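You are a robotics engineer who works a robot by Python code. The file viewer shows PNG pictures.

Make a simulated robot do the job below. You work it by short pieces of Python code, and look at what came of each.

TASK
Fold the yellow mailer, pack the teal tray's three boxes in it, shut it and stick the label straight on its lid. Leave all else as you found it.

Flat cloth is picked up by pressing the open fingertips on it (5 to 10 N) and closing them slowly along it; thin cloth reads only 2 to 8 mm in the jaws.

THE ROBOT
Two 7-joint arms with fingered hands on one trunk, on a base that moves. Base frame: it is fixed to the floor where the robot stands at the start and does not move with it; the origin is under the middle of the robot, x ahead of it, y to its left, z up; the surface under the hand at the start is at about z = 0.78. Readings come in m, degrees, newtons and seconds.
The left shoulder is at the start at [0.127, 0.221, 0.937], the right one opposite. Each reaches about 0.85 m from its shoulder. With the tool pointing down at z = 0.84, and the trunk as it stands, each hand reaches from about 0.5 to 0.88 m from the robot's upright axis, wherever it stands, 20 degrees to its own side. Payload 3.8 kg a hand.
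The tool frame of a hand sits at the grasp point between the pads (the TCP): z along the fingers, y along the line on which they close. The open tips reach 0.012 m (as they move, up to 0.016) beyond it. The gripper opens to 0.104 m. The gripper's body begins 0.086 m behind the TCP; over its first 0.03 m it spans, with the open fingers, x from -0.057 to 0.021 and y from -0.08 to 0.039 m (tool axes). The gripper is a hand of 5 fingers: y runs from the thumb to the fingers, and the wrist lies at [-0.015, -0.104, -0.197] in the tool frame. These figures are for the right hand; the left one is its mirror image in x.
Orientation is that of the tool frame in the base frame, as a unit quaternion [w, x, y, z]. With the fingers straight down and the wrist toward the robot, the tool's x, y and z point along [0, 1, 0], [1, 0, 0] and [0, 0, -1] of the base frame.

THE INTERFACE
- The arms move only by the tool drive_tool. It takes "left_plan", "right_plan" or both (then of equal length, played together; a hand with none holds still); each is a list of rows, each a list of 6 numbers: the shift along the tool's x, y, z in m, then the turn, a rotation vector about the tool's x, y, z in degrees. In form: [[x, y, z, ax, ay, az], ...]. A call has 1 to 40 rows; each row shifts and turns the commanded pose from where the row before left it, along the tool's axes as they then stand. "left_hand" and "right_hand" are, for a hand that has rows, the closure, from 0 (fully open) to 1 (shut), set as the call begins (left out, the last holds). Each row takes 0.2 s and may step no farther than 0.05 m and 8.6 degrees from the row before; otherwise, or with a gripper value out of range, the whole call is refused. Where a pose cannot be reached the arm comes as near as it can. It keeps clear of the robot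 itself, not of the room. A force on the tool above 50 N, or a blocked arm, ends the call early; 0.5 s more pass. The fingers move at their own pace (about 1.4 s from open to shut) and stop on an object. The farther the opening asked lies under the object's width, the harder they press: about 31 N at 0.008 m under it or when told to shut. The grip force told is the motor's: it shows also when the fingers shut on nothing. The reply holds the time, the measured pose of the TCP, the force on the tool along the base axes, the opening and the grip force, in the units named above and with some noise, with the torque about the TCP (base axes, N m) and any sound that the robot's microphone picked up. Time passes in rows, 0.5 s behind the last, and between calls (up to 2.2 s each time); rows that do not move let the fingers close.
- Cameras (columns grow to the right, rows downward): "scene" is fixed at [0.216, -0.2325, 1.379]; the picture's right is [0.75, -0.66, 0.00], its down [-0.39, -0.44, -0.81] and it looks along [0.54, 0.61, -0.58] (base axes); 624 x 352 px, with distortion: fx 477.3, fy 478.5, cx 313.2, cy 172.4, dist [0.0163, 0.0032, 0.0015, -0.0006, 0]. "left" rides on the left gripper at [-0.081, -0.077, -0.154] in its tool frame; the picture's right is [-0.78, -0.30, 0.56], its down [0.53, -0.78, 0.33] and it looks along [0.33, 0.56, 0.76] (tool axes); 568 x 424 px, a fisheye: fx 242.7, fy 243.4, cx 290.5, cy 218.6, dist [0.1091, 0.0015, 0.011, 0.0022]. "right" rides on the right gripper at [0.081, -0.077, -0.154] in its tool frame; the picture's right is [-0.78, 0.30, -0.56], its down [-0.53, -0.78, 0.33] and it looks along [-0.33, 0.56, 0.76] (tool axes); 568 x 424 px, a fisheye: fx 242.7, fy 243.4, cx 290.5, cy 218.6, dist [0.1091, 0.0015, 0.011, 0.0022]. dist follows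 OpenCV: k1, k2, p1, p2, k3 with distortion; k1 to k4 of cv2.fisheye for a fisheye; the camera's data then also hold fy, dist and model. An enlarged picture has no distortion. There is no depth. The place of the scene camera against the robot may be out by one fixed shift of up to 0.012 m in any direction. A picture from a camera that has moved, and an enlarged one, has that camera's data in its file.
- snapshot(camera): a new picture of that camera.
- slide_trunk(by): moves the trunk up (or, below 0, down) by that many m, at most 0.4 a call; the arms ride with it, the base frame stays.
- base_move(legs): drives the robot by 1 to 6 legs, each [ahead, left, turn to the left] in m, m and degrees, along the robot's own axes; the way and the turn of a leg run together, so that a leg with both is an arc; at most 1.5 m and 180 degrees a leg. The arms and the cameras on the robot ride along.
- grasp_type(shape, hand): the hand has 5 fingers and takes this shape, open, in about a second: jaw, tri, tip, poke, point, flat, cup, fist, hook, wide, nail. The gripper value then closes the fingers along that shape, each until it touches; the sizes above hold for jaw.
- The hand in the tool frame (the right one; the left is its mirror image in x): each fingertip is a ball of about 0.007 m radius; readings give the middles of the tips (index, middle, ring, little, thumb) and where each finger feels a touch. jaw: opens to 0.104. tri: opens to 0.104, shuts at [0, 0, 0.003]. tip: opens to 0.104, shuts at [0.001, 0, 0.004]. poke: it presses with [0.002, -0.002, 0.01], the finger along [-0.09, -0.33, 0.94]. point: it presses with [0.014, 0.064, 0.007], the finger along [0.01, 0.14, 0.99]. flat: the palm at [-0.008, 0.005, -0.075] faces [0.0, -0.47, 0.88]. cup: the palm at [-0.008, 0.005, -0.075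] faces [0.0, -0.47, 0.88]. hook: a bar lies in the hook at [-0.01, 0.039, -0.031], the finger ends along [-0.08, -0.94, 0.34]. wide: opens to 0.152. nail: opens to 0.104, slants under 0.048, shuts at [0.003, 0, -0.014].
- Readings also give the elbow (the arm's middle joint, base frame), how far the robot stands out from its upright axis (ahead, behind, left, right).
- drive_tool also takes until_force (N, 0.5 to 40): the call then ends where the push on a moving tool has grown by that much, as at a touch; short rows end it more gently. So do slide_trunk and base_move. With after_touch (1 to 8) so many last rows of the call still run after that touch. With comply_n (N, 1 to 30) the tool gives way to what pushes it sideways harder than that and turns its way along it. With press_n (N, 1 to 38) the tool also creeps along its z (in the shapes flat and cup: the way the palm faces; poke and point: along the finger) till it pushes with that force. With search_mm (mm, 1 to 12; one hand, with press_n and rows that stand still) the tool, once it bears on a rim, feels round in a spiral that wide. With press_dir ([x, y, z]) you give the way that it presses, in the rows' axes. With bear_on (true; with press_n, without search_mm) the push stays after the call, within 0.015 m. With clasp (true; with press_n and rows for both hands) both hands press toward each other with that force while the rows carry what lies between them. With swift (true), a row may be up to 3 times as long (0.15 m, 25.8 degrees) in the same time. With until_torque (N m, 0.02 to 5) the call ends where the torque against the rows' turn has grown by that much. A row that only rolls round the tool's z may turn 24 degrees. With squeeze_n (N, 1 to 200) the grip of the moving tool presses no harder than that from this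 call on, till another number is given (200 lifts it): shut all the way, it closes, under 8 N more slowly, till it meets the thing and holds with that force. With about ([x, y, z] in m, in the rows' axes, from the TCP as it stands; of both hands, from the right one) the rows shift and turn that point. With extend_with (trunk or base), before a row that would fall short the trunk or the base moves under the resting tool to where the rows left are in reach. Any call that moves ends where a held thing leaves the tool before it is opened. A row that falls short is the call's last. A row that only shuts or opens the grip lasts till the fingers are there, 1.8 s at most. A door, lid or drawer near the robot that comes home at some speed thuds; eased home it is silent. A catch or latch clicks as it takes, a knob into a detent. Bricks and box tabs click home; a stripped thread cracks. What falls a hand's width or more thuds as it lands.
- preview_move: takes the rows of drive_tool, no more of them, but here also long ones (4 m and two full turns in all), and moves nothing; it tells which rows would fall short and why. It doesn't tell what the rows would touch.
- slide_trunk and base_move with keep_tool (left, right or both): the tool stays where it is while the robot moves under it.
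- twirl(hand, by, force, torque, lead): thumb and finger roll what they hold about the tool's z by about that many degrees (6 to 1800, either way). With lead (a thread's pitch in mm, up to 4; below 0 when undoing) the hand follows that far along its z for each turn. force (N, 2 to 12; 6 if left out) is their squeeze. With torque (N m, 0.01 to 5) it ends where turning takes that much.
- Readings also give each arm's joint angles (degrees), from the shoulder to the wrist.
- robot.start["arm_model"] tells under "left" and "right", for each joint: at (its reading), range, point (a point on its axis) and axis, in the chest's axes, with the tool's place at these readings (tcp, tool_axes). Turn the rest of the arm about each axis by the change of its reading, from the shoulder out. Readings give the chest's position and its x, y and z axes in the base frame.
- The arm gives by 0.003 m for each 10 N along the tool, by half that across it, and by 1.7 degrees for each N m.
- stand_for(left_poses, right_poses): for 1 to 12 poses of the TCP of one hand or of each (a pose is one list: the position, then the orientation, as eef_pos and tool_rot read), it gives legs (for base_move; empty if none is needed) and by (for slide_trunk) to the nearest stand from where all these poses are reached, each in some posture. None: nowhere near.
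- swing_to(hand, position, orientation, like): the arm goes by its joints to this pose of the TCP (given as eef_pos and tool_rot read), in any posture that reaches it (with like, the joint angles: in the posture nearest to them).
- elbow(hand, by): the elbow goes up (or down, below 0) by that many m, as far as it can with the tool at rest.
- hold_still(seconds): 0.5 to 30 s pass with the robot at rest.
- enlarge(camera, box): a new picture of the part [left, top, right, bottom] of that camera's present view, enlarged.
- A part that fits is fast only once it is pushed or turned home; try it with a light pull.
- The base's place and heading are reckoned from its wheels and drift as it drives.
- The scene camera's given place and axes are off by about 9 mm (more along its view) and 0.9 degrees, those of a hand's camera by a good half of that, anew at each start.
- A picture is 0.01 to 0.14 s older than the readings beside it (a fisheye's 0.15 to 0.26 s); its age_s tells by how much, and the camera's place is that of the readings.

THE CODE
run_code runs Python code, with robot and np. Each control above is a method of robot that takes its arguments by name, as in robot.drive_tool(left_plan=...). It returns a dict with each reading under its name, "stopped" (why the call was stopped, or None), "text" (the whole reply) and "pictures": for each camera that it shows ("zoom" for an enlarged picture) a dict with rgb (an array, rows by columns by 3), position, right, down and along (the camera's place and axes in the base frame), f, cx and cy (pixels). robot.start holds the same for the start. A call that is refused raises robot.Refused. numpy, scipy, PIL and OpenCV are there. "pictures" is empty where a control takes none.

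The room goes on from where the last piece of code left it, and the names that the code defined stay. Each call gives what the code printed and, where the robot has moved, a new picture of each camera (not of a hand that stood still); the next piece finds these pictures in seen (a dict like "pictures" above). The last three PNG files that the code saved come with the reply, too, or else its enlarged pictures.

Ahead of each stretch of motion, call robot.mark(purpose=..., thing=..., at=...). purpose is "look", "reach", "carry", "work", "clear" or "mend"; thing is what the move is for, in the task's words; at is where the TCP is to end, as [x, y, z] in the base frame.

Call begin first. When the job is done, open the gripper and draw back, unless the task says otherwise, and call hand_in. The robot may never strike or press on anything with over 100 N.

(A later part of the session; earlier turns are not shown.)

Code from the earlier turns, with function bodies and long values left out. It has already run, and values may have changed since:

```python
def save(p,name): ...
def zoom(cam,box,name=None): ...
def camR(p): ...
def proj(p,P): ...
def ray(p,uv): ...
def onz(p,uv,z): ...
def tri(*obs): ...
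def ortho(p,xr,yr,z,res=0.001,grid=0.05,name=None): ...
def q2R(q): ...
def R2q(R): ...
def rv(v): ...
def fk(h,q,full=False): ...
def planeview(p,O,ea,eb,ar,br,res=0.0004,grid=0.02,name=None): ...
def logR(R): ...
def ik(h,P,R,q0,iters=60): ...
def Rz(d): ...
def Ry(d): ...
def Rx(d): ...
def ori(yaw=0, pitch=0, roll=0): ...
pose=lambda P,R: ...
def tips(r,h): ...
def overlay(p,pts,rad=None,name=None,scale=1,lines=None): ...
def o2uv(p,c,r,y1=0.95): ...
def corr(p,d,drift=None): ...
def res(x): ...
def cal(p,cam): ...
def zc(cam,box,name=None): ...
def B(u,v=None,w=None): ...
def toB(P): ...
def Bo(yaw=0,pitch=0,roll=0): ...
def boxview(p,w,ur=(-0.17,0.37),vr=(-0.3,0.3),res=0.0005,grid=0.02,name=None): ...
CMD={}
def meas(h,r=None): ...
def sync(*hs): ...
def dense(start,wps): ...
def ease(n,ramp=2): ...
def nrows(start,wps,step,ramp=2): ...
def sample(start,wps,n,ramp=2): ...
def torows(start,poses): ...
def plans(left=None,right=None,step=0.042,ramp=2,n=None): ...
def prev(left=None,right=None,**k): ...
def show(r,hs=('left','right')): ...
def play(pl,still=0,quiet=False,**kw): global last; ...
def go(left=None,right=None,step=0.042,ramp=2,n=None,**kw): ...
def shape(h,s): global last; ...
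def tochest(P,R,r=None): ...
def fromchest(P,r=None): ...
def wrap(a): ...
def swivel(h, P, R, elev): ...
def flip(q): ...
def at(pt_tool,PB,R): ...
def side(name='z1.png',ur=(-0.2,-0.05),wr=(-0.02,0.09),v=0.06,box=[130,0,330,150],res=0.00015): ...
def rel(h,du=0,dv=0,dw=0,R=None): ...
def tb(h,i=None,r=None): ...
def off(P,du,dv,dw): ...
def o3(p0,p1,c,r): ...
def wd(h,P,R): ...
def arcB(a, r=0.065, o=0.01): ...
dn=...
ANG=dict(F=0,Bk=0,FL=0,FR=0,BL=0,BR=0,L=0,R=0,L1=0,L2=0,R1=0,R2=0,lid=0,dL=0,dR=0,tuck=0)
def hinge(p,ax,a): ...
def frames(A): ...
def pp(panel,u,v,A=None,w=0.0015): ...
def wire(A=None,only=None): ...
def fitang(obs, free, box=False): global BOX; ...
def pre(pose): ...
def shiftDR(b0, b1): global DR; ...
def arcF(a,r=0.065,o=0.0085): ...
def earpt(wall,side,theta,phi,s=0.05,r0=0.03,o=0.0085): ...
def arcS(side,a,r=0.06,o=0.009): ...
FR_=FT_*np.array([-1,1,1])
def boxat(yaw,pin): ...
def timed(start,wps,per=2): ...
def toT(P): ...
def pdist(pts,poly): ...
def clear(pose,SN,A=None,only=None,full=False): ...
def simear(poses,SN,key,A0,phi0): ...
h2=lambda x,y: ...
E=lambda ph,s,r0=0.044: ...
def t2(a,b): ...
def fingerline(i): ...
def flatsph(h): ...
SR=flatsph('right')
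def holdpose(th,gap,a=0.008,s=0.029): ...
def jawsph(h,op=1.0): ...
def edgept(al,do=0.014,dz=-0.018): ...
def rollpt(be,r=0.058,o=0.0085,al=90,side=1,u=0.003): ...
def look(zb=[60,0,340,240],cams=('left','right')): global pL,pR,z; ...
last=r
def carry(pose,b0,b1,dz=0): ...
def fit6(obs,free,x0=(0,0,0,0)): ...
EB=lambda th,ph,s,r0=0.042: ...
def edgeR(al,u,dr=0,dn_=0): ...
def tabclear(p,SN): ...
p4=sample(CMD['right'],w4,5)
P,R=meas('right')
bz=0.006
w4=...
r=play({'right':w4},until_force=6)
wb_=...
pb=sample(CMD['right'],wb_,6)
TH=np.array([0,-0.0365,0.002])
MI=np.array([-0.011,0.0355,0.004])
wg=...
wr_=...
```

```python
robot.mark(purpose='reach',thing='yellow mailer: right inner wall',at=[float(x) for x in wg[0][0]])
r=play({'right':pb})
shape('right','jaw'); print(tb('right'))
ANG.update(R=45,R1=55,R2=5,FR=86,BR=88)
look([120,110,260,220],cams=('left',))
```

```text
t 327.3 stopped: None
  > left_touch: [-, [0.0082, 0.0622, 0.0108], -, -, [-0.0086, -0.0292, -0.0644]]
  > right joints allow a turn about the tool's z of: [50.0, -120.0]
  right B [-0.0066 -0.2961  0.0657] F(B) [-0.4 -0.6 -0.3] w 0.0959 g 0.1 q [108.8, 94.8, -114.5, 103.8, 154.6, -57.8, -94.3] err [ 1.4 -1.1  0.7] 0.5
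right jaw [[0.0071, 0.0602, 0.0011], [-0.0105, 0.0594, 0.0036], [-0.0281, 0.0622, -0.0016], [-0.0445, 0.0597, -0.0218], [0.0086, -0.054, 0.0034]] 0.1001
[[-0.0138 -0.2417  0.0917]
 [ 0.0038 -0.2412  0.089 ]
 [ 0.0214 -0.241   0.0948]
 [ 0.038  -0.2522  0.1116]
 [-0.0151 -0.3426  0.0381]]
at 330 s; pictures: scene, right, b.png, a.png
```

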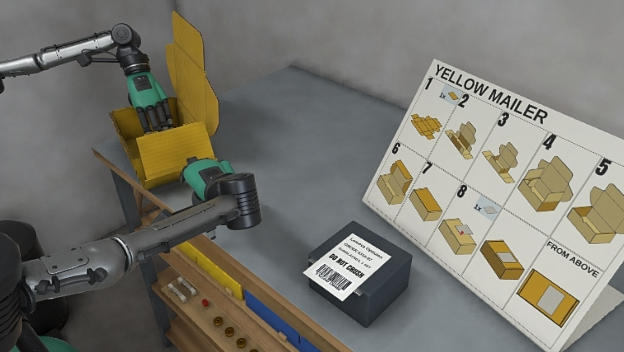

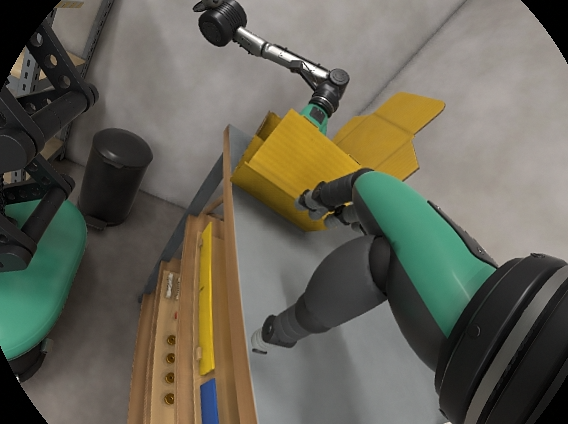

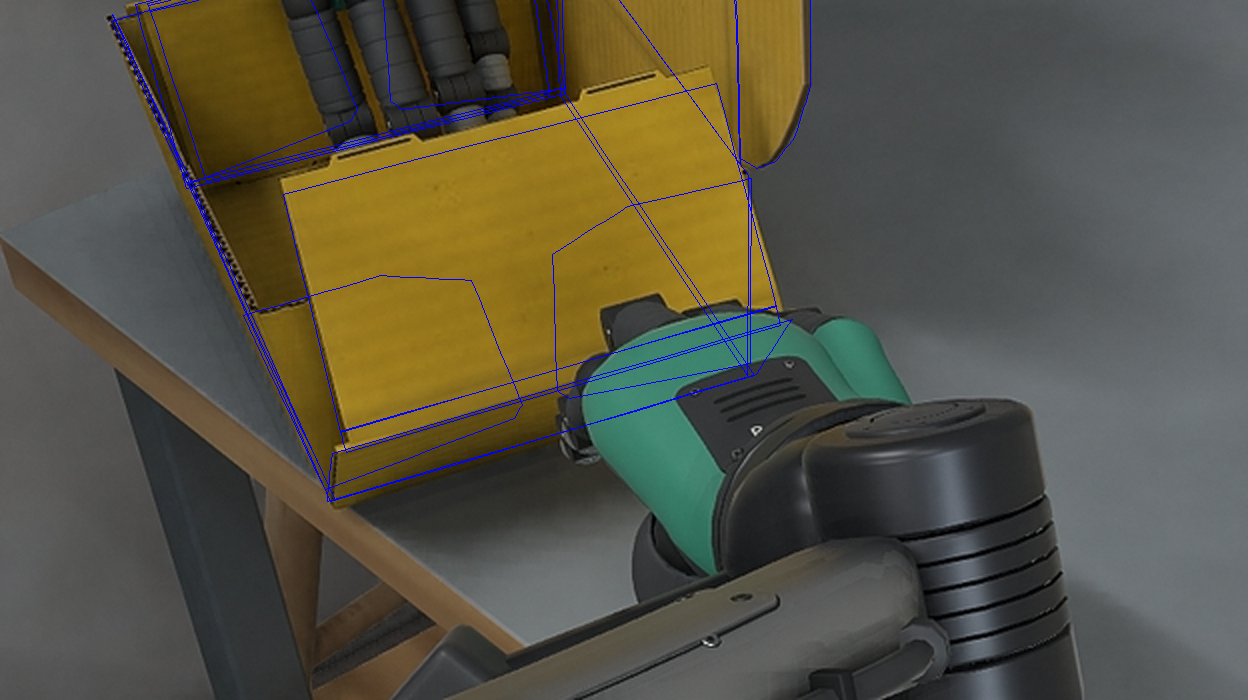

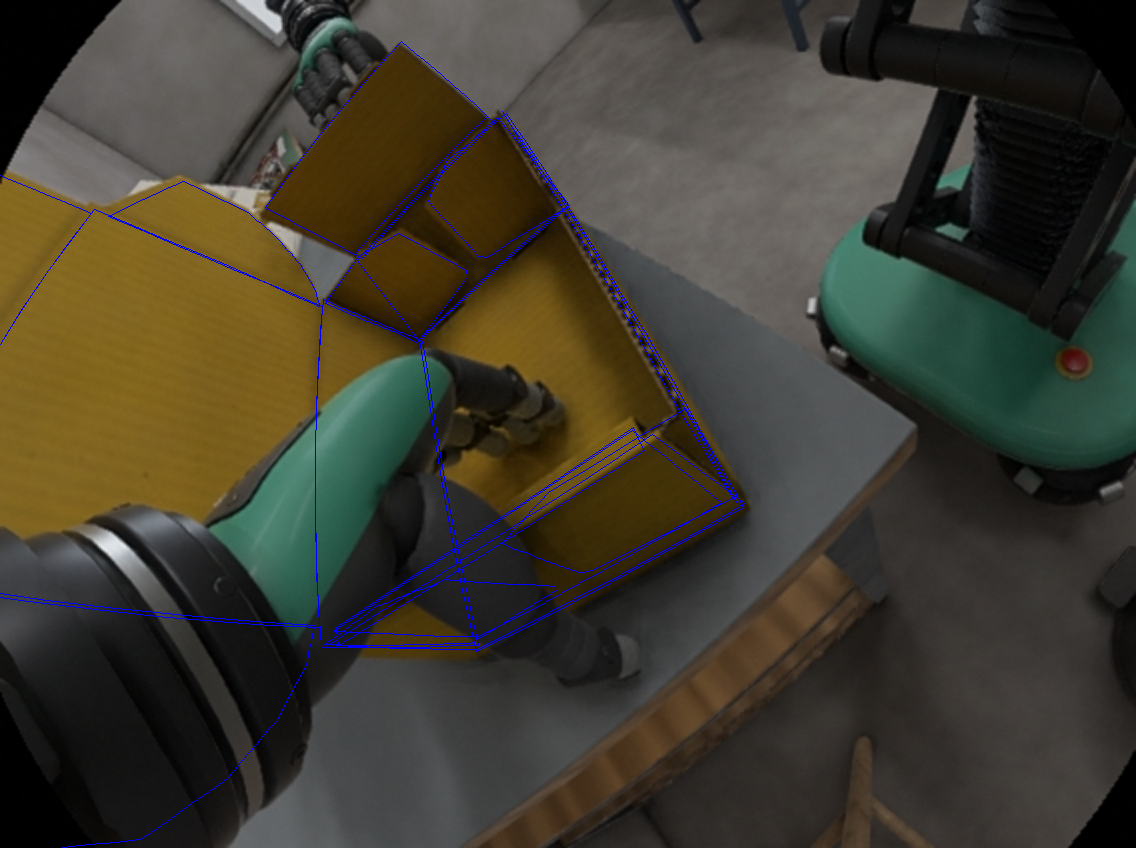

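```python
wg=[at(MI,(0.003,-0.178,0.116),Bo(90,42)),at(MI,(0.003,-0.150,0.108),Bo(90,45)),at(MI,(0.003,-0.121,0.103),Bo(90,46)),at(MI,(0.003,-0.096,0.104),Bo(90,45)),at(TH,(-0.008,-0.1215,0.057),Bo(90,42))]
p0=sample(CMD['right'],wg[:1],5); p1=timed(wg[0],wg[1:],3)
t=robot.preview_move(right_plan=torows(CMD['right'],p0+p1))['text']; print(t)
if 'every row' in t:
    robot.mark(purpose='work',thing='yellow mailer: roll the right inner wall over',at=[float(x) for x in wr_[-1][0]])
    r=play({'right':p0+p1},right_hand=0.45,squeeze_n=200,still=2); show(r,('left',)); print(tb('right'))
    ANG.update(R=90,R1=60,R2=10,FR=90,BR=90)
    look([120,90,260,220])
```

```text
right hand would fall short: row 3, 4, 5, 6, 7, 8, 9, 10, 11, 13 (row 3: joint 3, 5 at its end (1 is at the shoulder); short by 0.009 m and 2.0 degrees; another posture of the arm reaches the last pose; with extend_with the robot looks for a place from which the rows are in reach)
right fingertips at the last pose, as now bent (base frame): [[0.55, 0.628, 0.899], [0.566, 0.627, 0.899], [0.582, 0.621, 0.901], [0.595, 0.603, 0.914], [0.536, 0.541, 0.821]]
at 332 s; pictures: scene
```

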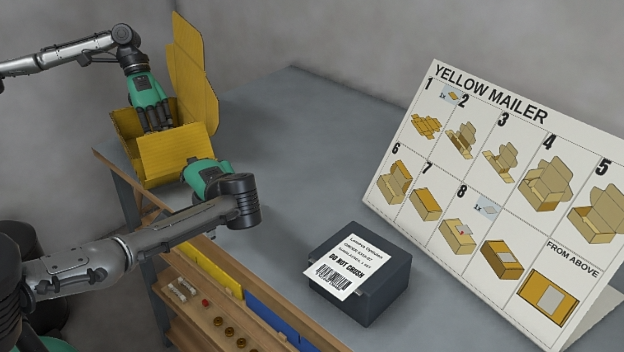

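```python
def mk(p,roll=0,hd=90):
    return [at(MI,(0.003,-0.178,0.114),Bo(hd,p-5,roll)),at(MI,(0.003,-0.150,0.107),Bo(hd,p-2,roll)),at(MI,(0.003,-0.121,0.101),Bo(hd,p,roll)),at(MI,(0.003,-0.096,0.102),Bo(hd,p,roll)),at(TH,(-0.008,-0.1215,0.057),Bo(90,p-2))]
for p,ro,hd in ((43,0,90),(41,0,90),(43,5,90),(43,-5,90),(43,0,95),(43,0,85)):
    w=mk(p,ro,hd); q=sample(CMD['right'],w[:1],5)+timed(w[0],w[1:],3)
    print(p,ro,hd,robot.preview_move(right_plan=torows(CMD['right'],q))['text'][:150])
```

```text
43 0 90 right hand would fall short: row 4, 5, 6, 7, 8, 9, 10, 11, 13 (row 4: joint 5 at its end (1 is at the shoulder); short by 0.019 m and 2.0 degrees; ano
41 0 90 every row is in reach
right fingertips at the last pose, as now bent (base frame): [[0.551, 0.631, 0.895], [0.567, 0.63, 0.895], [0.583, 0.624, 0.897]
43 5 90 every row is in reach
right fingertips at the last pose, as now bent (base frame): [[0.551, 0.629, 0.897], [0.567, 0.628, 0.898], [0.583, 0.622, 0.899
43 -5 90 right hand would fall short: row 4, 5, 6, 7, 8, 9, 10, 11, 13, 14 (row 4: joint 3, 5 at its end (1 is at the shoulder); short by 0.01 m and 1.0 degree
43 0 95 every row is in reach
right fingertips at the last pose, as now bent (base frame): [[0.55, 0.63, 0.897], [0.566, 0.628, 0.898], [0.582, 0.622, 0.899],
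43 0 85 right hand would fall short: row 5, 6, 7, 8, 9, 10, 11, 13, 14, 15, 16, 17 (row 5: joint 3, 5 at its end (1 is at the shoulder); short by 0.006 m and
at 335 s; pictures: scene
```

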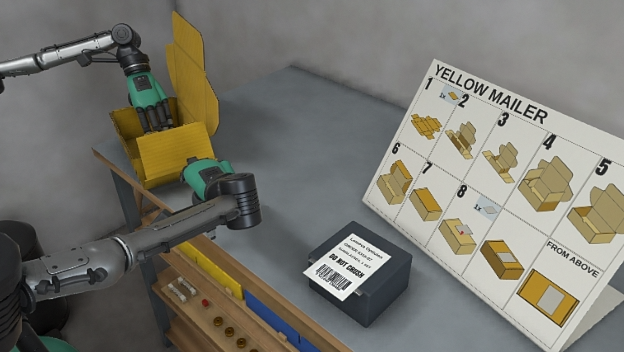

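```python
wg=mk(42,3,94); q=sample(CMD['right'],wg[:1],5)+timed(wg[0],wg[1:],3)
t=robot.preview_move(right_plan=torows(CMD['right'],q))['text']; print(t)
if 'every row' in t:
    robot.mark(purpose='work',thing='yellow mailer: roll the right inner wall over',at=[float(x) for x in wr_[-1][0]])
    r=play({'right':q},right_hand=0.45,squeeze_n=200,still=2); show(r,('left',)); print(tb('right'))
    ANG.update(R=90,R1=60,R2=10,FR=90,BR=90)
    look([120,90,260,220])
```

```text
every row is in reach
right fingertips at the last pose, as now bent (base frame): [[0.551, 0.631, 0.896], [0.567, 0.629, 0.896], [0.583, 0.623, 0.898], [0.596, 0.605, 0.912], [0.537, 0.54, 0.821]]
t 341.6 stopped: None
  > left_mean force: [0.2, 4.85, 17.72]
  > left_touch: [-, [0.0079, 0.0618, 0.0121], -, -, [-0.0091, -0.0292, -0.0638]]
  > right_mean force: [-0.1, -1.1, 0.72]
  > right_touch: [-, -, -, -, [-0.0006, -0.0316, 0.0077]]
  > right joints allow a turn about the tool's z of: [30.0, -140.0]
  right B [-0.0077 -0.0944  0.0826] F(B) [ 1.  -0.8  0.6] w 0.0588 g 0.1 q [48.8, 69.2, -52.1, 109.0, 146.9, -36.5, -83.5] err [0.3 0.5 0.6] 0.4
t 341.6 stopped: None
  > left_mean force: [0.2, 4.85, 17.72]
  > left_touch: [-, [0.0079, 0.0618, 0.0121], -, -, [-0.0091, -0.0292, -0.0638]]
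  > right_mean force: [-0.1, -1.1, 0.72]
  > right_touch: [-, -, -, -, [-0.0006, -0.0316, 0.0077]]
  > right joints allow a turn about the tool's z of: [30.0, -140.0]
  left B [-0.0118  0.0855  0.0141] F(B) [-1.5  5.8 17.7] w 0.0915 g 0.1 q [68.8, 21.9, -50.2, 71.8, 86.3, -89.9, -70.7] err [-1.2  0.  -0.2] 0.4
[[-0.0131 -0.0643  0.1024]
 [ 0.0031 -0.0633  0.1035]
 [ 0.02   -0.0665  0.105 ]
 [ 0.0359 -0.073   0.116 ]
 [-0.0078 -0.1197  0.0569]]
at 344 s; pictures: scene, right, b.png, a.png, c.png
```

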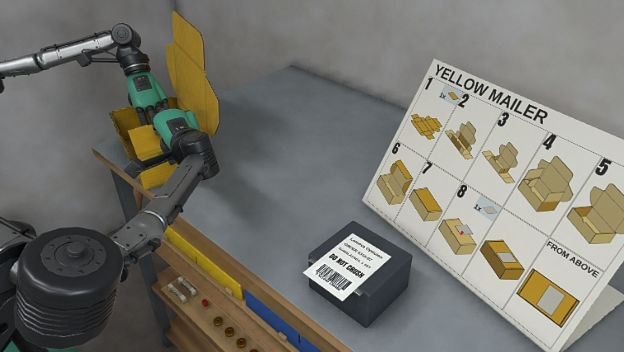

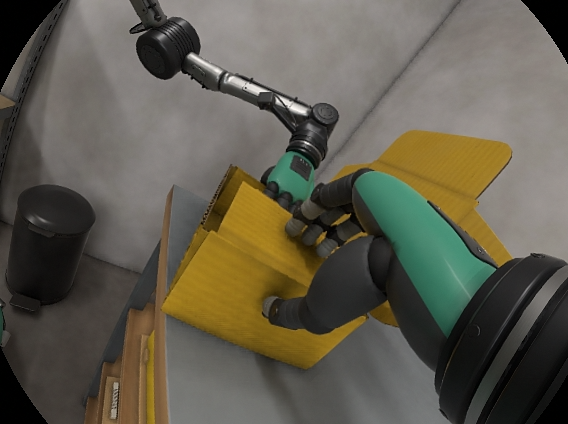

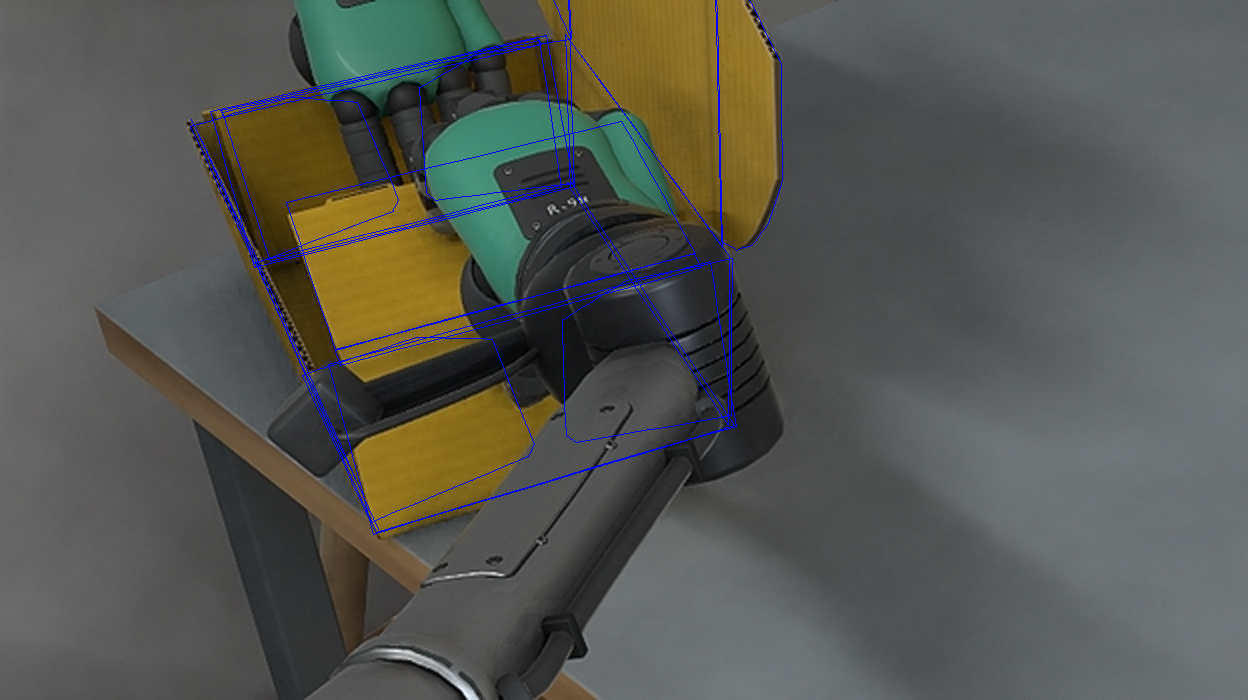

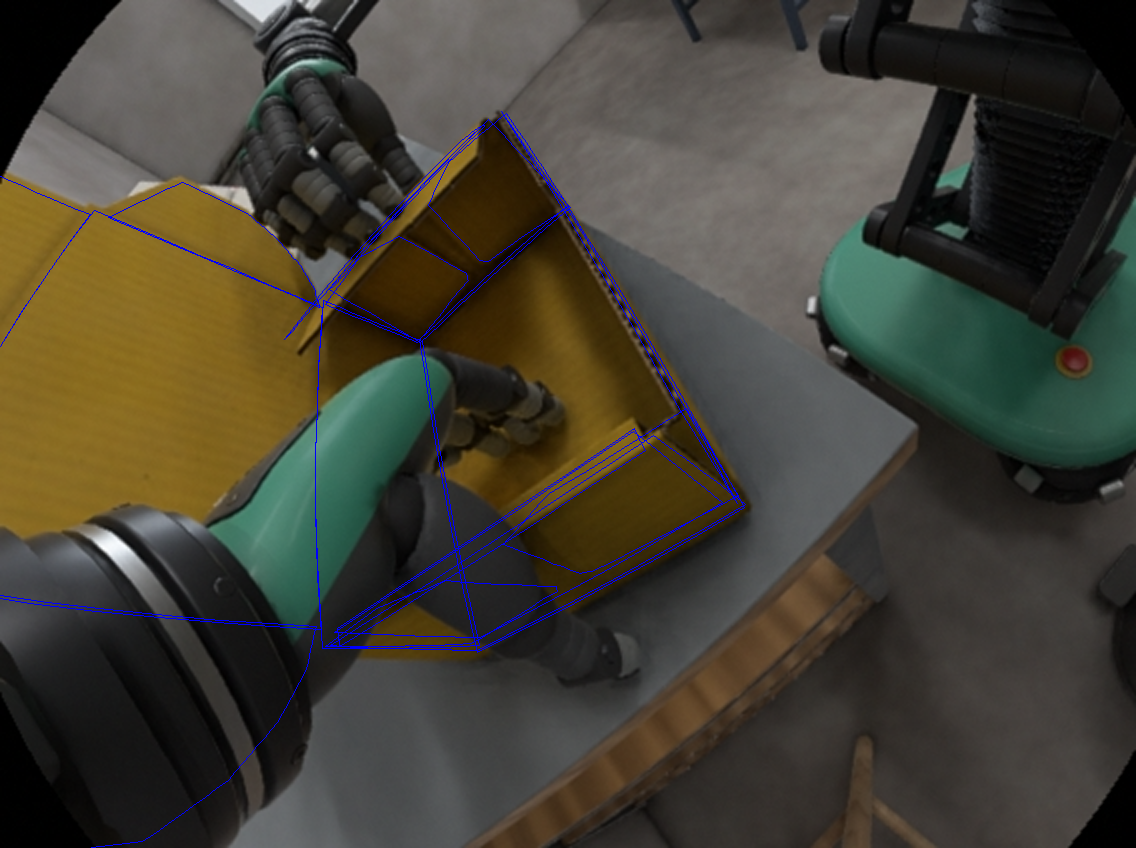

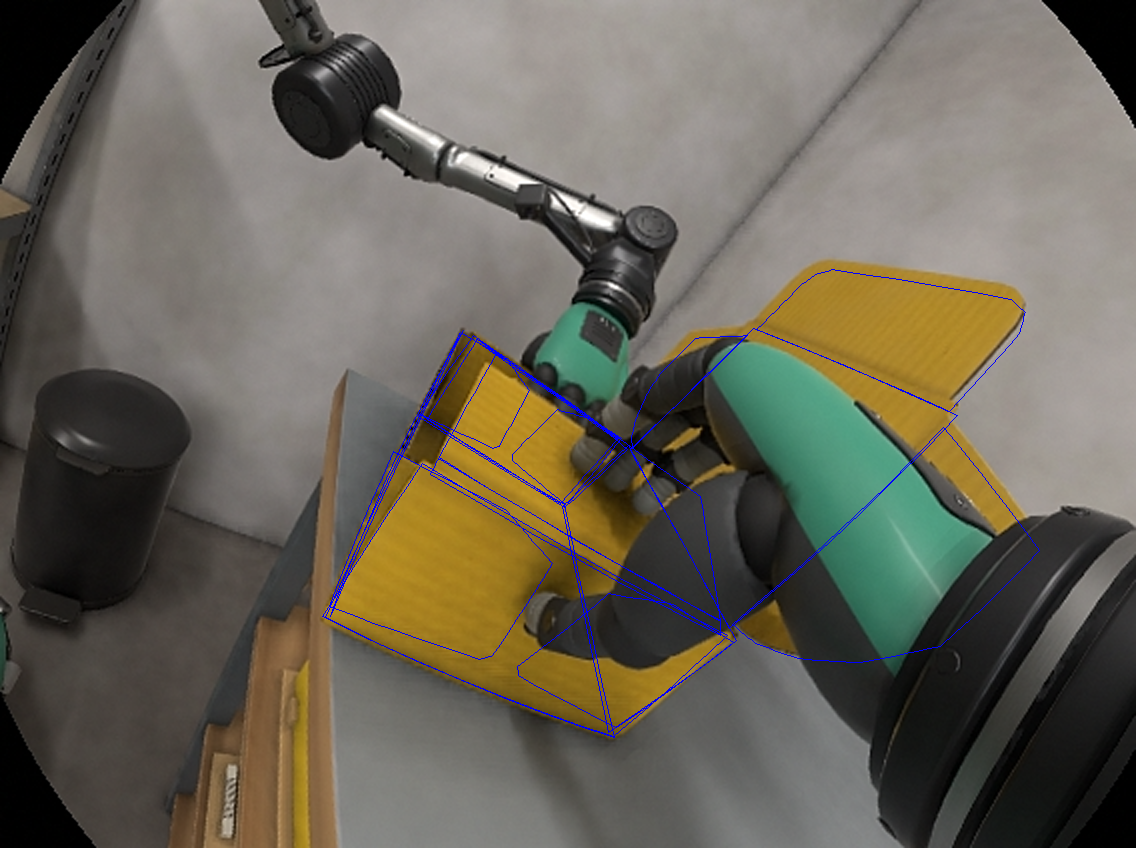

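```python
wr_=[at(TH,(-0.008,-0.1205,0.057),Bo(90,28)),at(TH,(-0.008,-0.1215,0.054),Bo(90,14)),at(TH,(-0.008,-0.126,0.047),Bo(90,3)),at(MI,(0.003,-0.066,0.036),Bo(90,1)),at(MI,(0.003,-0.079,0.030),Bo(90,0))]
q=timed(CMD['right'],wr_[:3],3)+timed(wr_[2],wr_[3:],2)
t=robot.preview_move(right_plan=torows(CMD['right'],q))['text']; print(t)
r=play({'right':q[:9]}); print(tb('right'))
if np.linalg.norm(r['right_ft_force'])<7:
    r=play({'right':q[9:]},until_force=6); show(r,('left',)); print(tb('right'))
ANG.update(R=90,R1=80,R2=75)
look([120,90,260,220])
```

```text
every row is in reach
right fingertips at the last pose, as now bent (base frame): [[0.543, 0.597, 0.809], [0.56, 0.594, 0.809], [0.574, 0.586, 0.812], [0.59, 0.584, 0.825], [0.534, 0.529, 0.81]]
t 348.2 stopped: None
  > left_touch: [-, [0.008, 0.0617, 0.0125], -, -, [-0.0089, -0.0293, -0.0638]]
  > right_touch: [-, [-0.0151, 0.0346, 0.0106], -, -, -]
  > right joints allow a turn about the tool's z of: [170.0, -160.0]
  right B [-0.0073 -0.0906  0.0515] F(B) [-0.5  0.6  1.7] w 0.0566 g 0.0 q [79.6, 59.4, -74.0, 109.4, 96.5, -54.1, -28.9] err [ 0.7 -0.9  0.6] 0.3
[[-0.013  -0.0533  0.0489]
 [ 0.0034 -0.0531  0.0498]
 [ 0.0206 -0.0513  0.0543]
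 [ 0.0362 -0.0534  0.0655]
 [-0.0076 -0.1266  0.0475]]
t 350.0 stopped: None
  > left_touch: [-, [0.0084, 0.0622, 0.0107], -, -, [-0.0088, -0.0292, -0.0638]]
  > right_touch: [[0.006, 0.0296, 0.0059], [-0.0111, 0.0301, 0.0055], -, -, -]
  > right joints allow a turn about the tool's z of: [170.0, -160.0]
  right B [-0.0084 -0.1162  0.0346] F(B) [0.7 2.2 1.1] w 0.0585 g 0.2 q [78.4, 61.6, -74.8, 109.8, 95.7, -55.5, -30.3] err [-0.4 -1.7  0.6] 0.5
t 350.0 stopped: None
  > left_touch: [-, [0.0084, 0.0622, 0.0107], -, -, [-0.0088, -0.0292, -0.0638]]
  > right_touch: [[0.006, 0.0296, 0.0059], [-0.0111, 0.0301, 0.0055], -, -, -]
  > right joints allow a turn about the tool's z of: [170.0, -160.0]
  left B [-0.0116  0.0856  0.0139] F(B) [-0.5  3.6 17.1] w 0.0938 g 0.1 q [68.7, 21.8, -50.2, 71.7, 86.3, -89.8, -70.7] err [-1.1  0.2 -0.4] 0.3
[[-0.0145 -0.0802  0.0306]
 [ 0.0015 -0.0801  0.0309]
 [ 0.02   -0.08    0.0348]
 [ 0.0352 -0.0783  0.0464]
 [-0.0086 -0.1531  0.0321]]
at 352 s; pictures: scene, right, b.png, a.png, c.png
```

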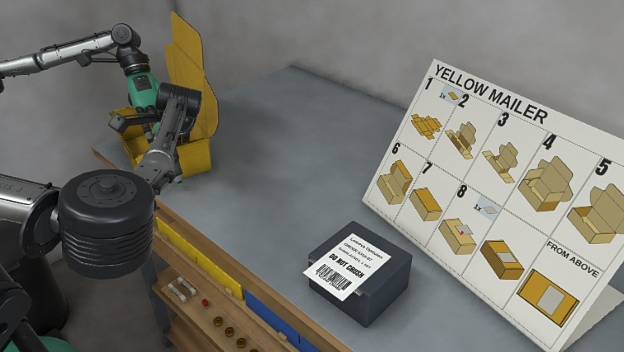

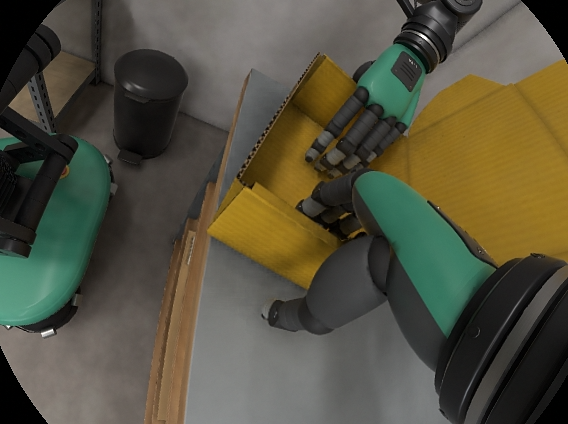

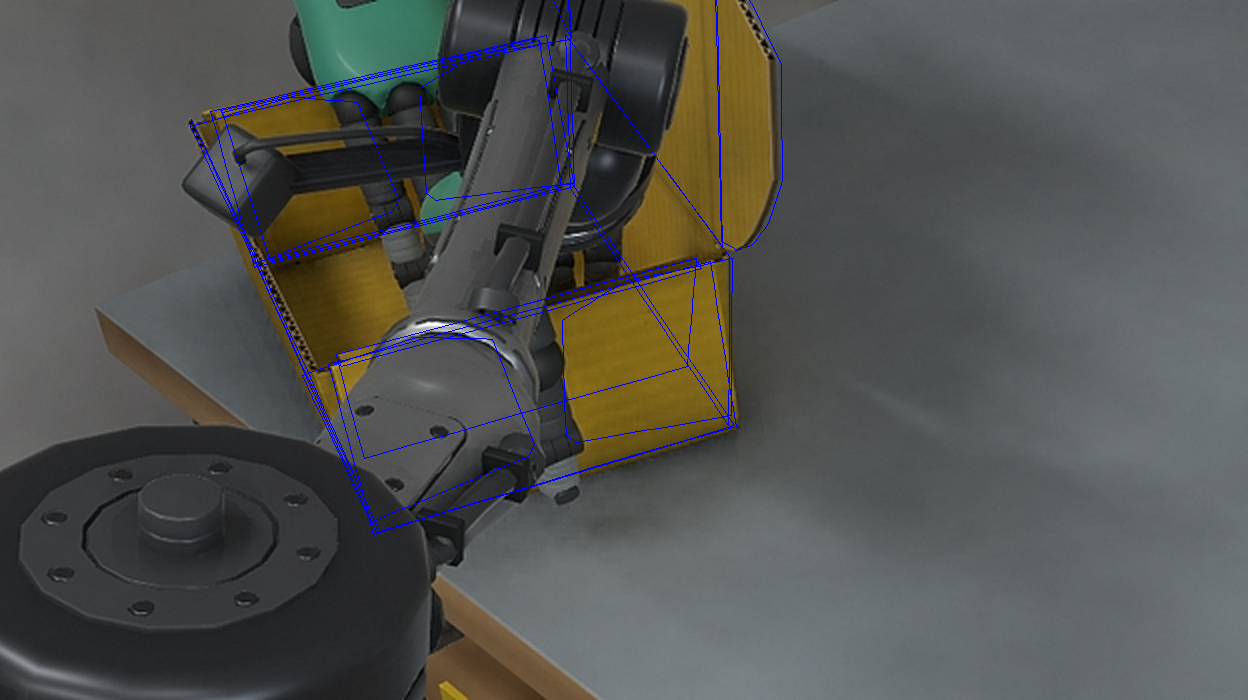

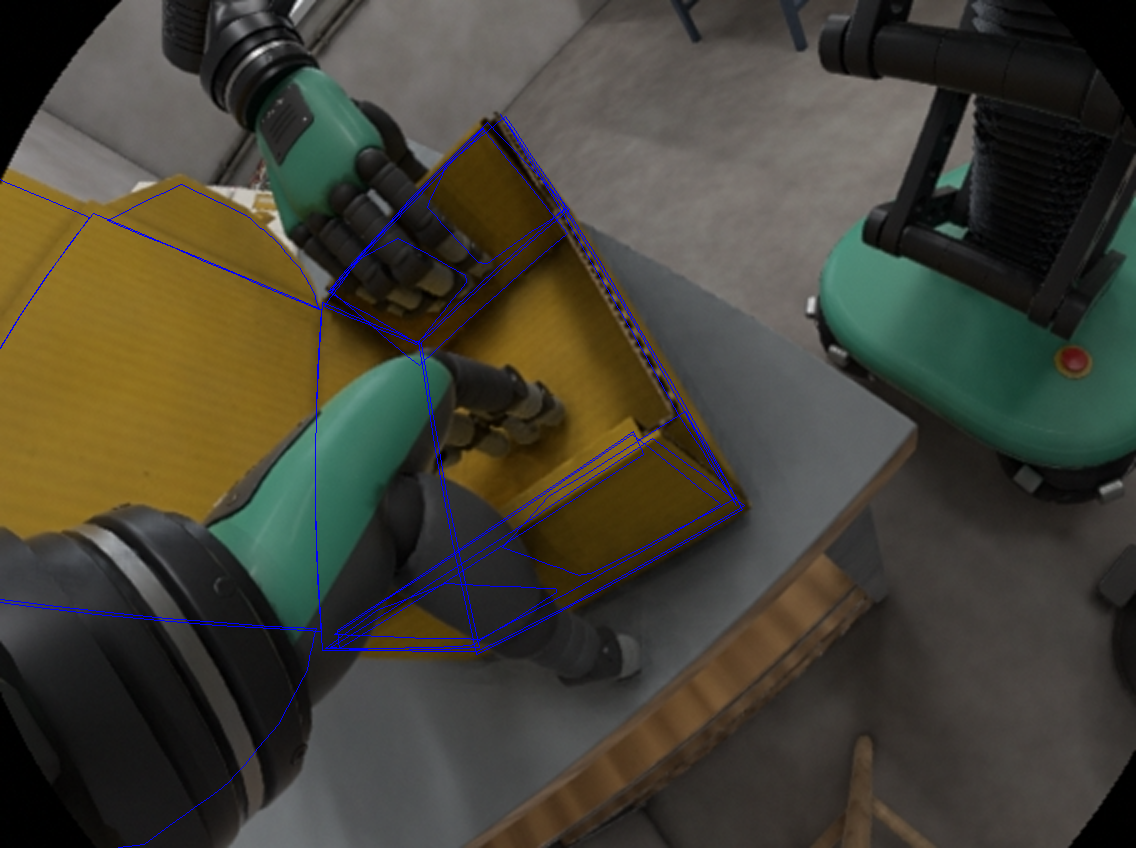

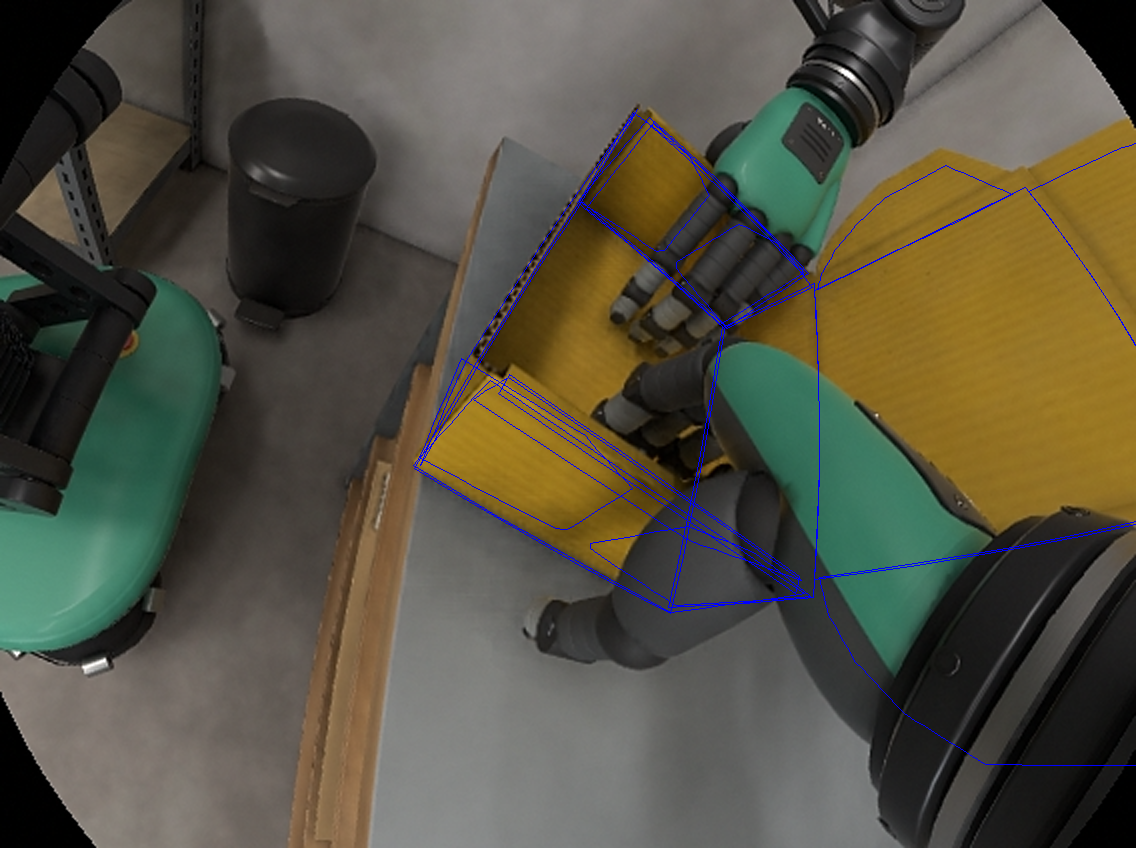

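```python
tgt=at(MI,(0.003,-0.087,0.030),Bo(90,5))
robot.mark(purpose='work',thing='yellow mailer: pinch the right double wall',at=[float(x) for x in tgt[0]])
r=play({'right':timed(CMD['right'],[tgt],3)},right_hand=1.0,squeeze_n=20,still=2); show(r,('left',)); print(tb('right'),last['right_fingertips'])
```

```text
t 354.3 stopped: None
  > left_mean force: [0.3, 1.62, 17.23]
  > left_touch: [-, [0.0072, 0.0626, 0.0111], -, -, [-0.0087, -0.0278, -0.064]]
  > right_mean force: [0.6, 3.29, 0.93]
  > right_touch: [[0.0065, 0.0305, 0.0056], [-0.0106, 0.0308, 0.0064], [-0.0282, 0.0301, 0.0014], [-0.0425, 0.0274, -0.0127], -]
  > right joints allow a turn about the tool's z of: [170.0, -160.0]
  right B [-0.008  -0.124   0.0308] F(B) [0.8 2.4 0.5] w 0.0437 g 0.0 q [74.9, 65.3, -73.1, 110.6, 100.8, -50.7, -37.1] err [-0.  -1.2 -0.1] 0.6
t 354.3 stopped: None
  > left_mean force: [0.3, 1.62, 17.23]
  > left_touch: [-, [0.0072, 0.0626, 0.0111], -, -, [-0.0087, -0.0278, -0.064]]
  > right_mean force: [0.6, 3.29, 0.93]
  > right_touch: [[0.0065, 0.0305, 0.0056], [-0.0106, 0.0308, 0.0064], [-0.0282, 0.0301, 0.0014], [-0.0425, 0.0274, -0.0127], -]
  > right joints allow a turn about the tool's z of: [170.0, -160.0]
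  left B [-0.01    0.0843  0.0152] F(B) [-0.   2.4 17.9] w 0.0901 g 0.1 q [68.7, 21.7, -50.3, 71.7, 86.2, -89.7, -70.7] err [ 0.6 -1.1  0.9] 0.5
[[-0.0143 -0.0878  0.0299]
 [ 0.0025 -0.0889  0.0296]
 [ 0.0201 -0.0877  0.0341]
 [ 0.035  -0.0924  0.0458]
 [-0.0078 -0.1454  0.0255]] [[0.006, 0.036, 0.0039], [-0.0108, 0.0348, 0.004], [-0.0284, 0.0362, -0.0005], [-0.0432, 0.0324, -0.0126], [-0.0001, -0.0218, 0.0035]]
at 355 s; pictures: scene, right
```

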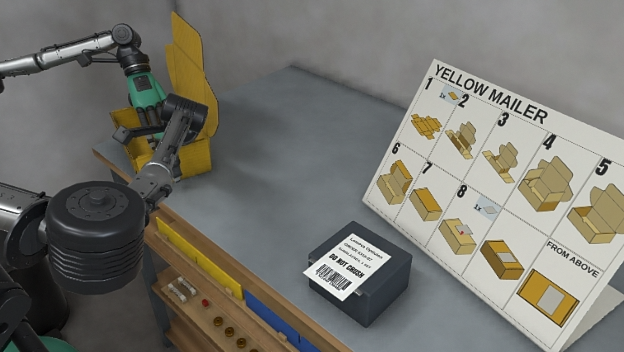

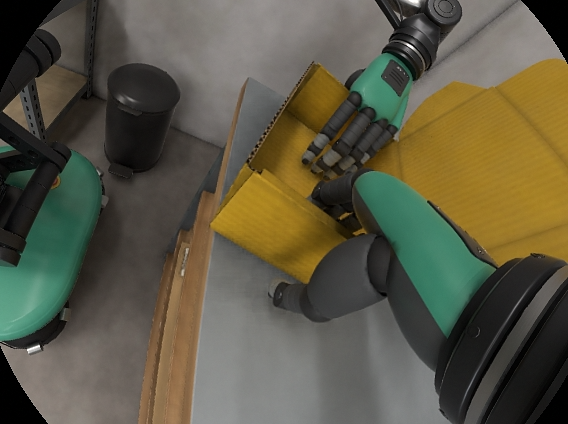

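```python
tgt=at(MI,(0.003,-0.090,0.030),Bo(90,8))
r=play({'right':timed(CMD['right'],[tgt],2)},still=8); show(r,('left',)); print(tb('right'),last['right_fingertips'])
```

```text
t 359.1 stopped: None
  > left_mean force: [-0.02, -0.99, 16.88]
  > left_touch: [-, [0.0064, 0.0629, 0.0112], -, -, [-0.0095, -0.0266, -0.0651]]
  > right_mean force: [0.28, 5.93, 0.27]
  > right_touch: [[0.0061, 0.0272, 0.0032], [-0.011, 0.0273, 0.0039], [-0.0269, 0.0265, 0.0002], [-0.0426, 0.0252, -0.012], [0.0006, 0.0073, -0.0008]]
  > right joints allow a turn about the tool's z of: [180.0, -160.0]
  right B [-0.0078 -0.1245  0.0302] F(B) [-1.   5.7  0.6] w 0.0306 g 19.6 q [72.8, 66.8, -72.1, 110.5, 104.2, -47.9, -41.1] err [0.2 1.2 1.2] 0.5
t 359.1 stopped: None
  > left_mean force: [-0.02, -0.99, 16.88]
  > left_touch: [-, [0.0064, 0.0629, 0.0112], -, -, [-0.0095, -0.0266, -0.0651]]
  > right_mean force: [0.28, 5.93, 0.27]
  > right_touch: [[0.0061, 0.0272, 0.0032], [-0.011, 0.0273, 0.0039], [-0.0269, 0.0265, 0.0002], [-0.0426, 0.0252, -0.012], [0.0006, 0.0073, -0.0008]]
  > right joints allow a turn about the tool's z of: [180.0, -160.0]
  left B [-0.0103  0.0845  0.0148] F(B) [-0.6 -2.7 15.9] w 0.0915 g 0.1 q [68.7, 21.6, -50.4, 71.7, 86.3, -89.7, -70.7] err [ 0.2 -1.   0.5] 0.3
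[[-0.0134 -0.0928  0.0307]
 [ 0.0031 -0.0915  0.0314]
 [ 0.0193 -0.0927  0.0343]
 [ 0.0343 -0.0955  0.047 ]
 [-0.0084 -0.1228  0.0322]] [[0.0054, 0.0315, 0.0038], [-0.0111, 0.0328, 0.0032], [-0.0272, 0.032, 0.0001], [-0.0421, 0.0308, -0.013], [0.0006, 0.002, -0.0017]]
at 359 s; pictures: scene, right
```

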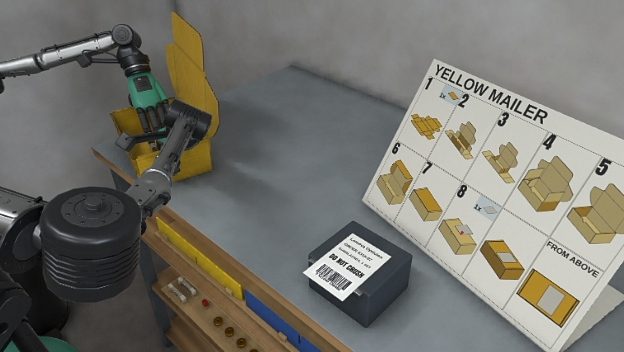

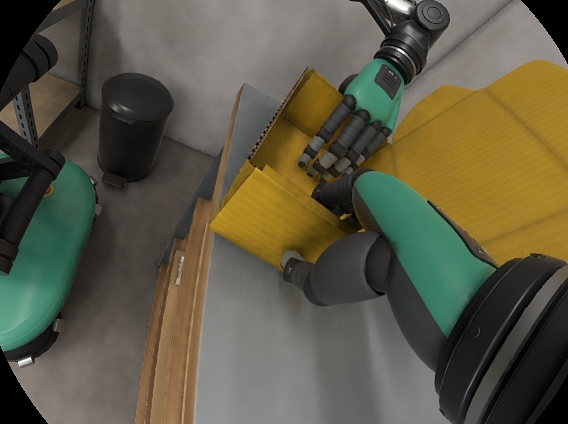

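```python
r=go(right=[rel('right',0,0.001,0)],n=2,still=4,right_hand=1.0,squeeze_n=40); show(r,('left',)); print(tb('right'),last['right_fingertips'])
zl=zc('left',[150,40,300,190]); overlay(zl,[],name='a.png',scale=2)
```

```text
t 362.9 stopped: None
  > left_mean force: [0.1, -0.79, 18.61]
  > left_touch: [-, [0.0066, 0.0625, 0.0116], -, -, [-0.0091, -0.0274, -0.065]]
  > right_mean force: [-0.96, -2.84, 0.83]
  > right_touch: [[0.0059, 0.0201, 0.0028], [-0.0105, 0.0197, 0.002], [-0.0269, 0.0199, -0.001], [-0.042, 0.0215, -0.0133], [0.0013, 0.0103, -0.0014]]
  > right joints allow a turn about the tool's z of: [180.0, -160.0]
  right B [-0.0085 -0.1279  0.0296] F(B) [-0.4 -4.7  0.9] w 0.0176 g 30.9 q [72.8, 66.8, -72.1, 110.4, 104.2, -48.4, -41.3] err [-0.5 -3.1  0.6] 0.9
t 362.9 stopped: None
  > left_mean force: [0.1, -0.79, 18.61]
  > left_touch: [-, [0.0066, 0.0625, 0.0116], -, -, [-0.0091, -0.0274, -0.065]]
  > right_mean force: [-0.96, -2.84, 0.83]
  > right_touch: [[0.0059, 0.0201, 0.0028], [-0.0105, 0.0197, 0.002], [-0.0269, 0.0199, -0.001], [-0.042, 0.0215, -0.0133], [0.0013, 0.0103, -0.0014]]
  > right joints allow a turn about the tool's z of: [180.0, -160.0]
  left B [-0.0103  0.0848  0.0148] F(B) [ 0.6  0.4 18.6] w 0.0935 g 0.1 q [68.5, 21.8, -50.1, 71.5, 86.6, -89.6, -71.1] err [ 0.3 -0.7  0.5] 0.3
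[[-0.0148 -0.1032  0.0298]
 [ 0.0027 -0.1023  0.0297]
 [ 0.0186 -0.1028  0.0328]
 [ 0.0327 -0.1031  0.0456]
 [-0.0091 -0.1221  0.0319]] [[0.0061, 0.0245, 0.003], [-0.0114, 0.0253, 0.0031], [-0.0273, 0.025, -0.0002], [-0.0413, 0.0263, -0.013], [0.0006, 0.006, -0.0015]]
at 363 s; pictures: scene, right, a.png
```

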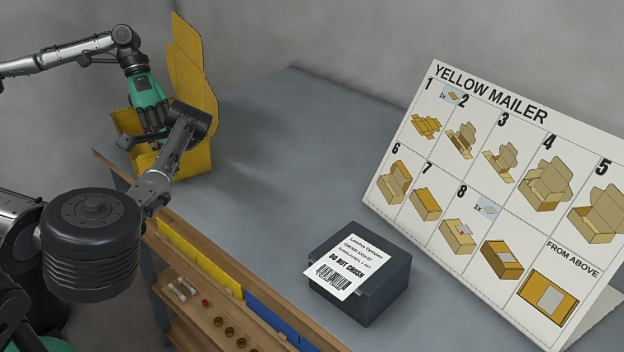

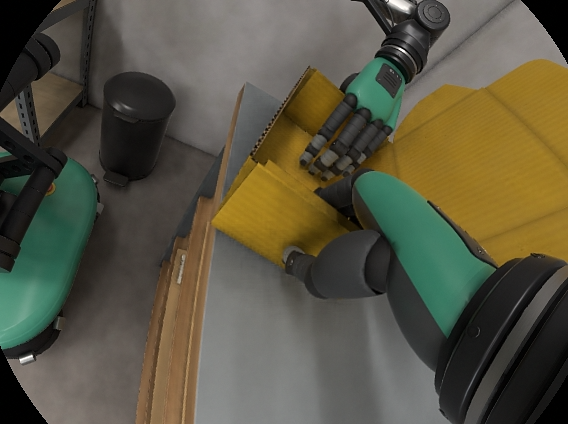

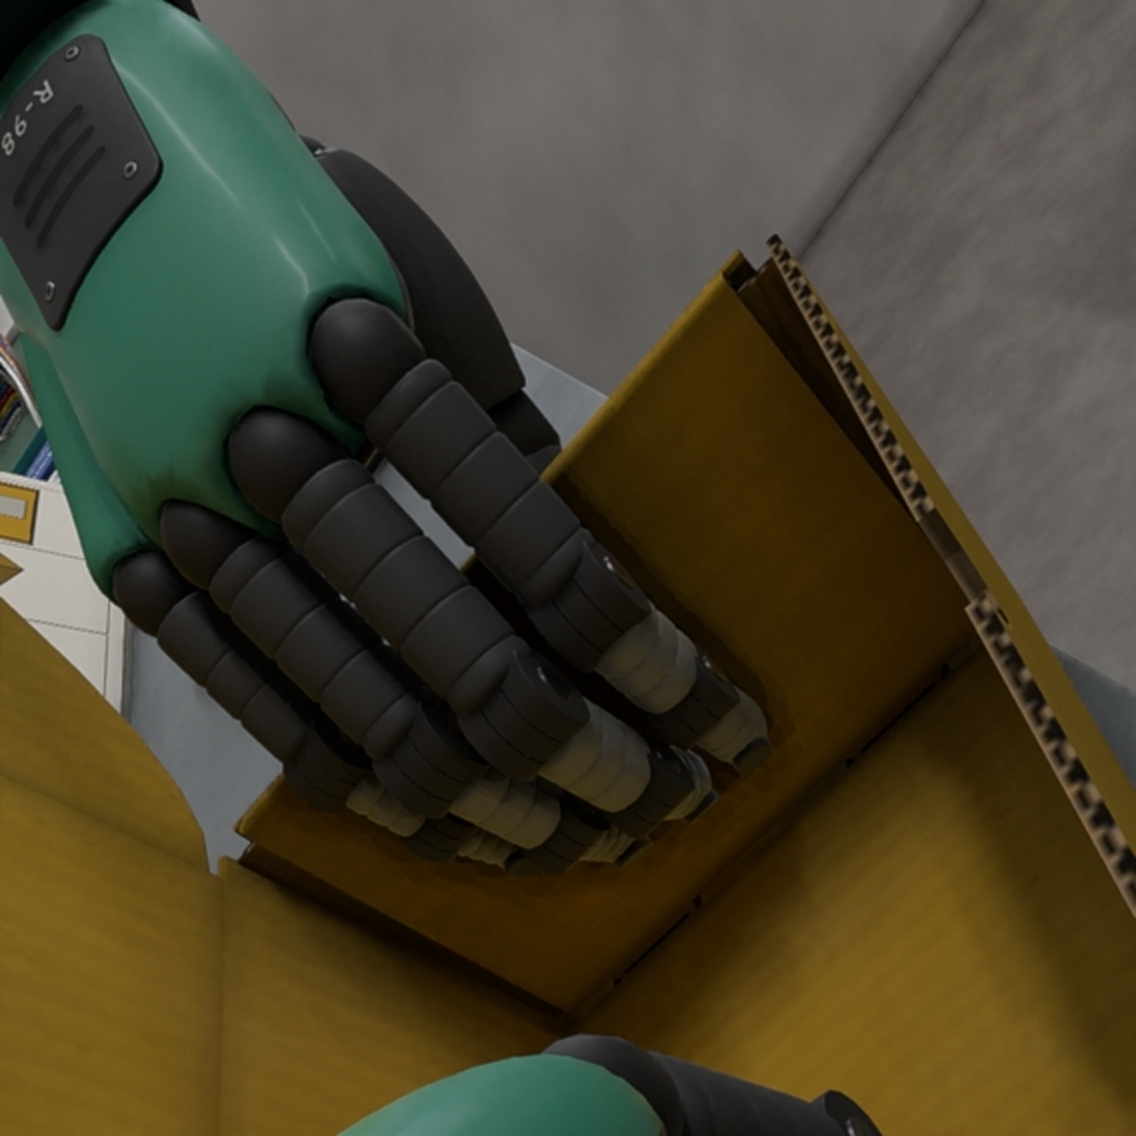

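```python
P,R=meas('right'); sync('right'); c=np.array([0,0.0155,0.0]); Pc=P+R@c
R2=Bo(90,11); tgt=(Pc+B(0,-0.001,-0.002)-B(0,0,0)-R2@c,R2)
robot.mark(purpose='work',thing='yellow mailer: press the right wall down till its tabs click',at=[float(x) for x in tgt[0]])
r=play({'right':timed(CMD['right'],[tgt],2)},still=8,press_n=20,press_dir=dn('right'),squeeze_n=14); show(r,('left',)); print(tb('right'))
zl=zc('left',[150,40,300,190]); overlay(zl,[],name='a.png',scale=2)
```

```text
t 366.1 stopped: None
  > left_mean force: [1.61, -1.06, 17.41]
  > left_touch: [-, [0.0068, 0.062, 0.0108], -, -, [-0.0087, -0.0275, -0.0647]]
  > right_mean force: [-0.26, -0.49, 17.91]
  > right_touch: [[0.0104, 0.0274, -0.0513], [-0.0104, 0.0178, 0.0009], [-0.0268, 0.0176, -0.0022], [-0.0477, 0.0271, -0.0513], [0.0008, 0.0085, 0.0016]]
  > right joints allow a turn about the tool's z of: [180.0, -150.0]
  > heard: click, click
  right B [-0.0072 -0.1257  0.0225] F(B) [-0.1 -0.1 18.3] w 0.018 g 14.2 q [69.5, 68.3, -71.1, 110.9, 106.7, -43.3, -46.3] err [0. 0. 0.] 0.0
t 366.1 stopped: None
  > left_mean force: [1.61, -1.06, 17.41]
  > left_touch: [-, [0.0068, 0.062, 0.0108], -, -, [-0.0087, -0.0275, -0.0647]]
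  > right_mean force: [-0.26, -0.49, 17.91]
  > right_touch: [[0.0104, 0.0274, -0.0513], [-0.0104, 0.0178, 0.0009], [-0.0268, 0.0176, -0.0022], [-0.0477, 0.0271, -0.0513], [0.0008, 0.0085, 0.0016]]
  > right joints allow a turn about the tool's z of: [180.0, -150.0]
  > heard: click, click
  left B [-0.0106  0.0845  0.0146] F(B) [ 2.3 -1.4 17.3] w 0.0912 g 0.1 q [68.5, 21.6, -50.2, 71.5, 86.3, -89.4, -70.8] err [-0.1 -0.9  0.3] 0.3
[[-0.0134 -0.1022  0.0238]
 [ 0.0027 -0.1021  0.025 ]
 [ 0.0193 -0.1024  0.0275]
 [ 0.0355 -0.1001  0.042 ]
 [-0.0088 -0.1231  0.0227]]
at 366 s; pictures: scene, right, a.png
```

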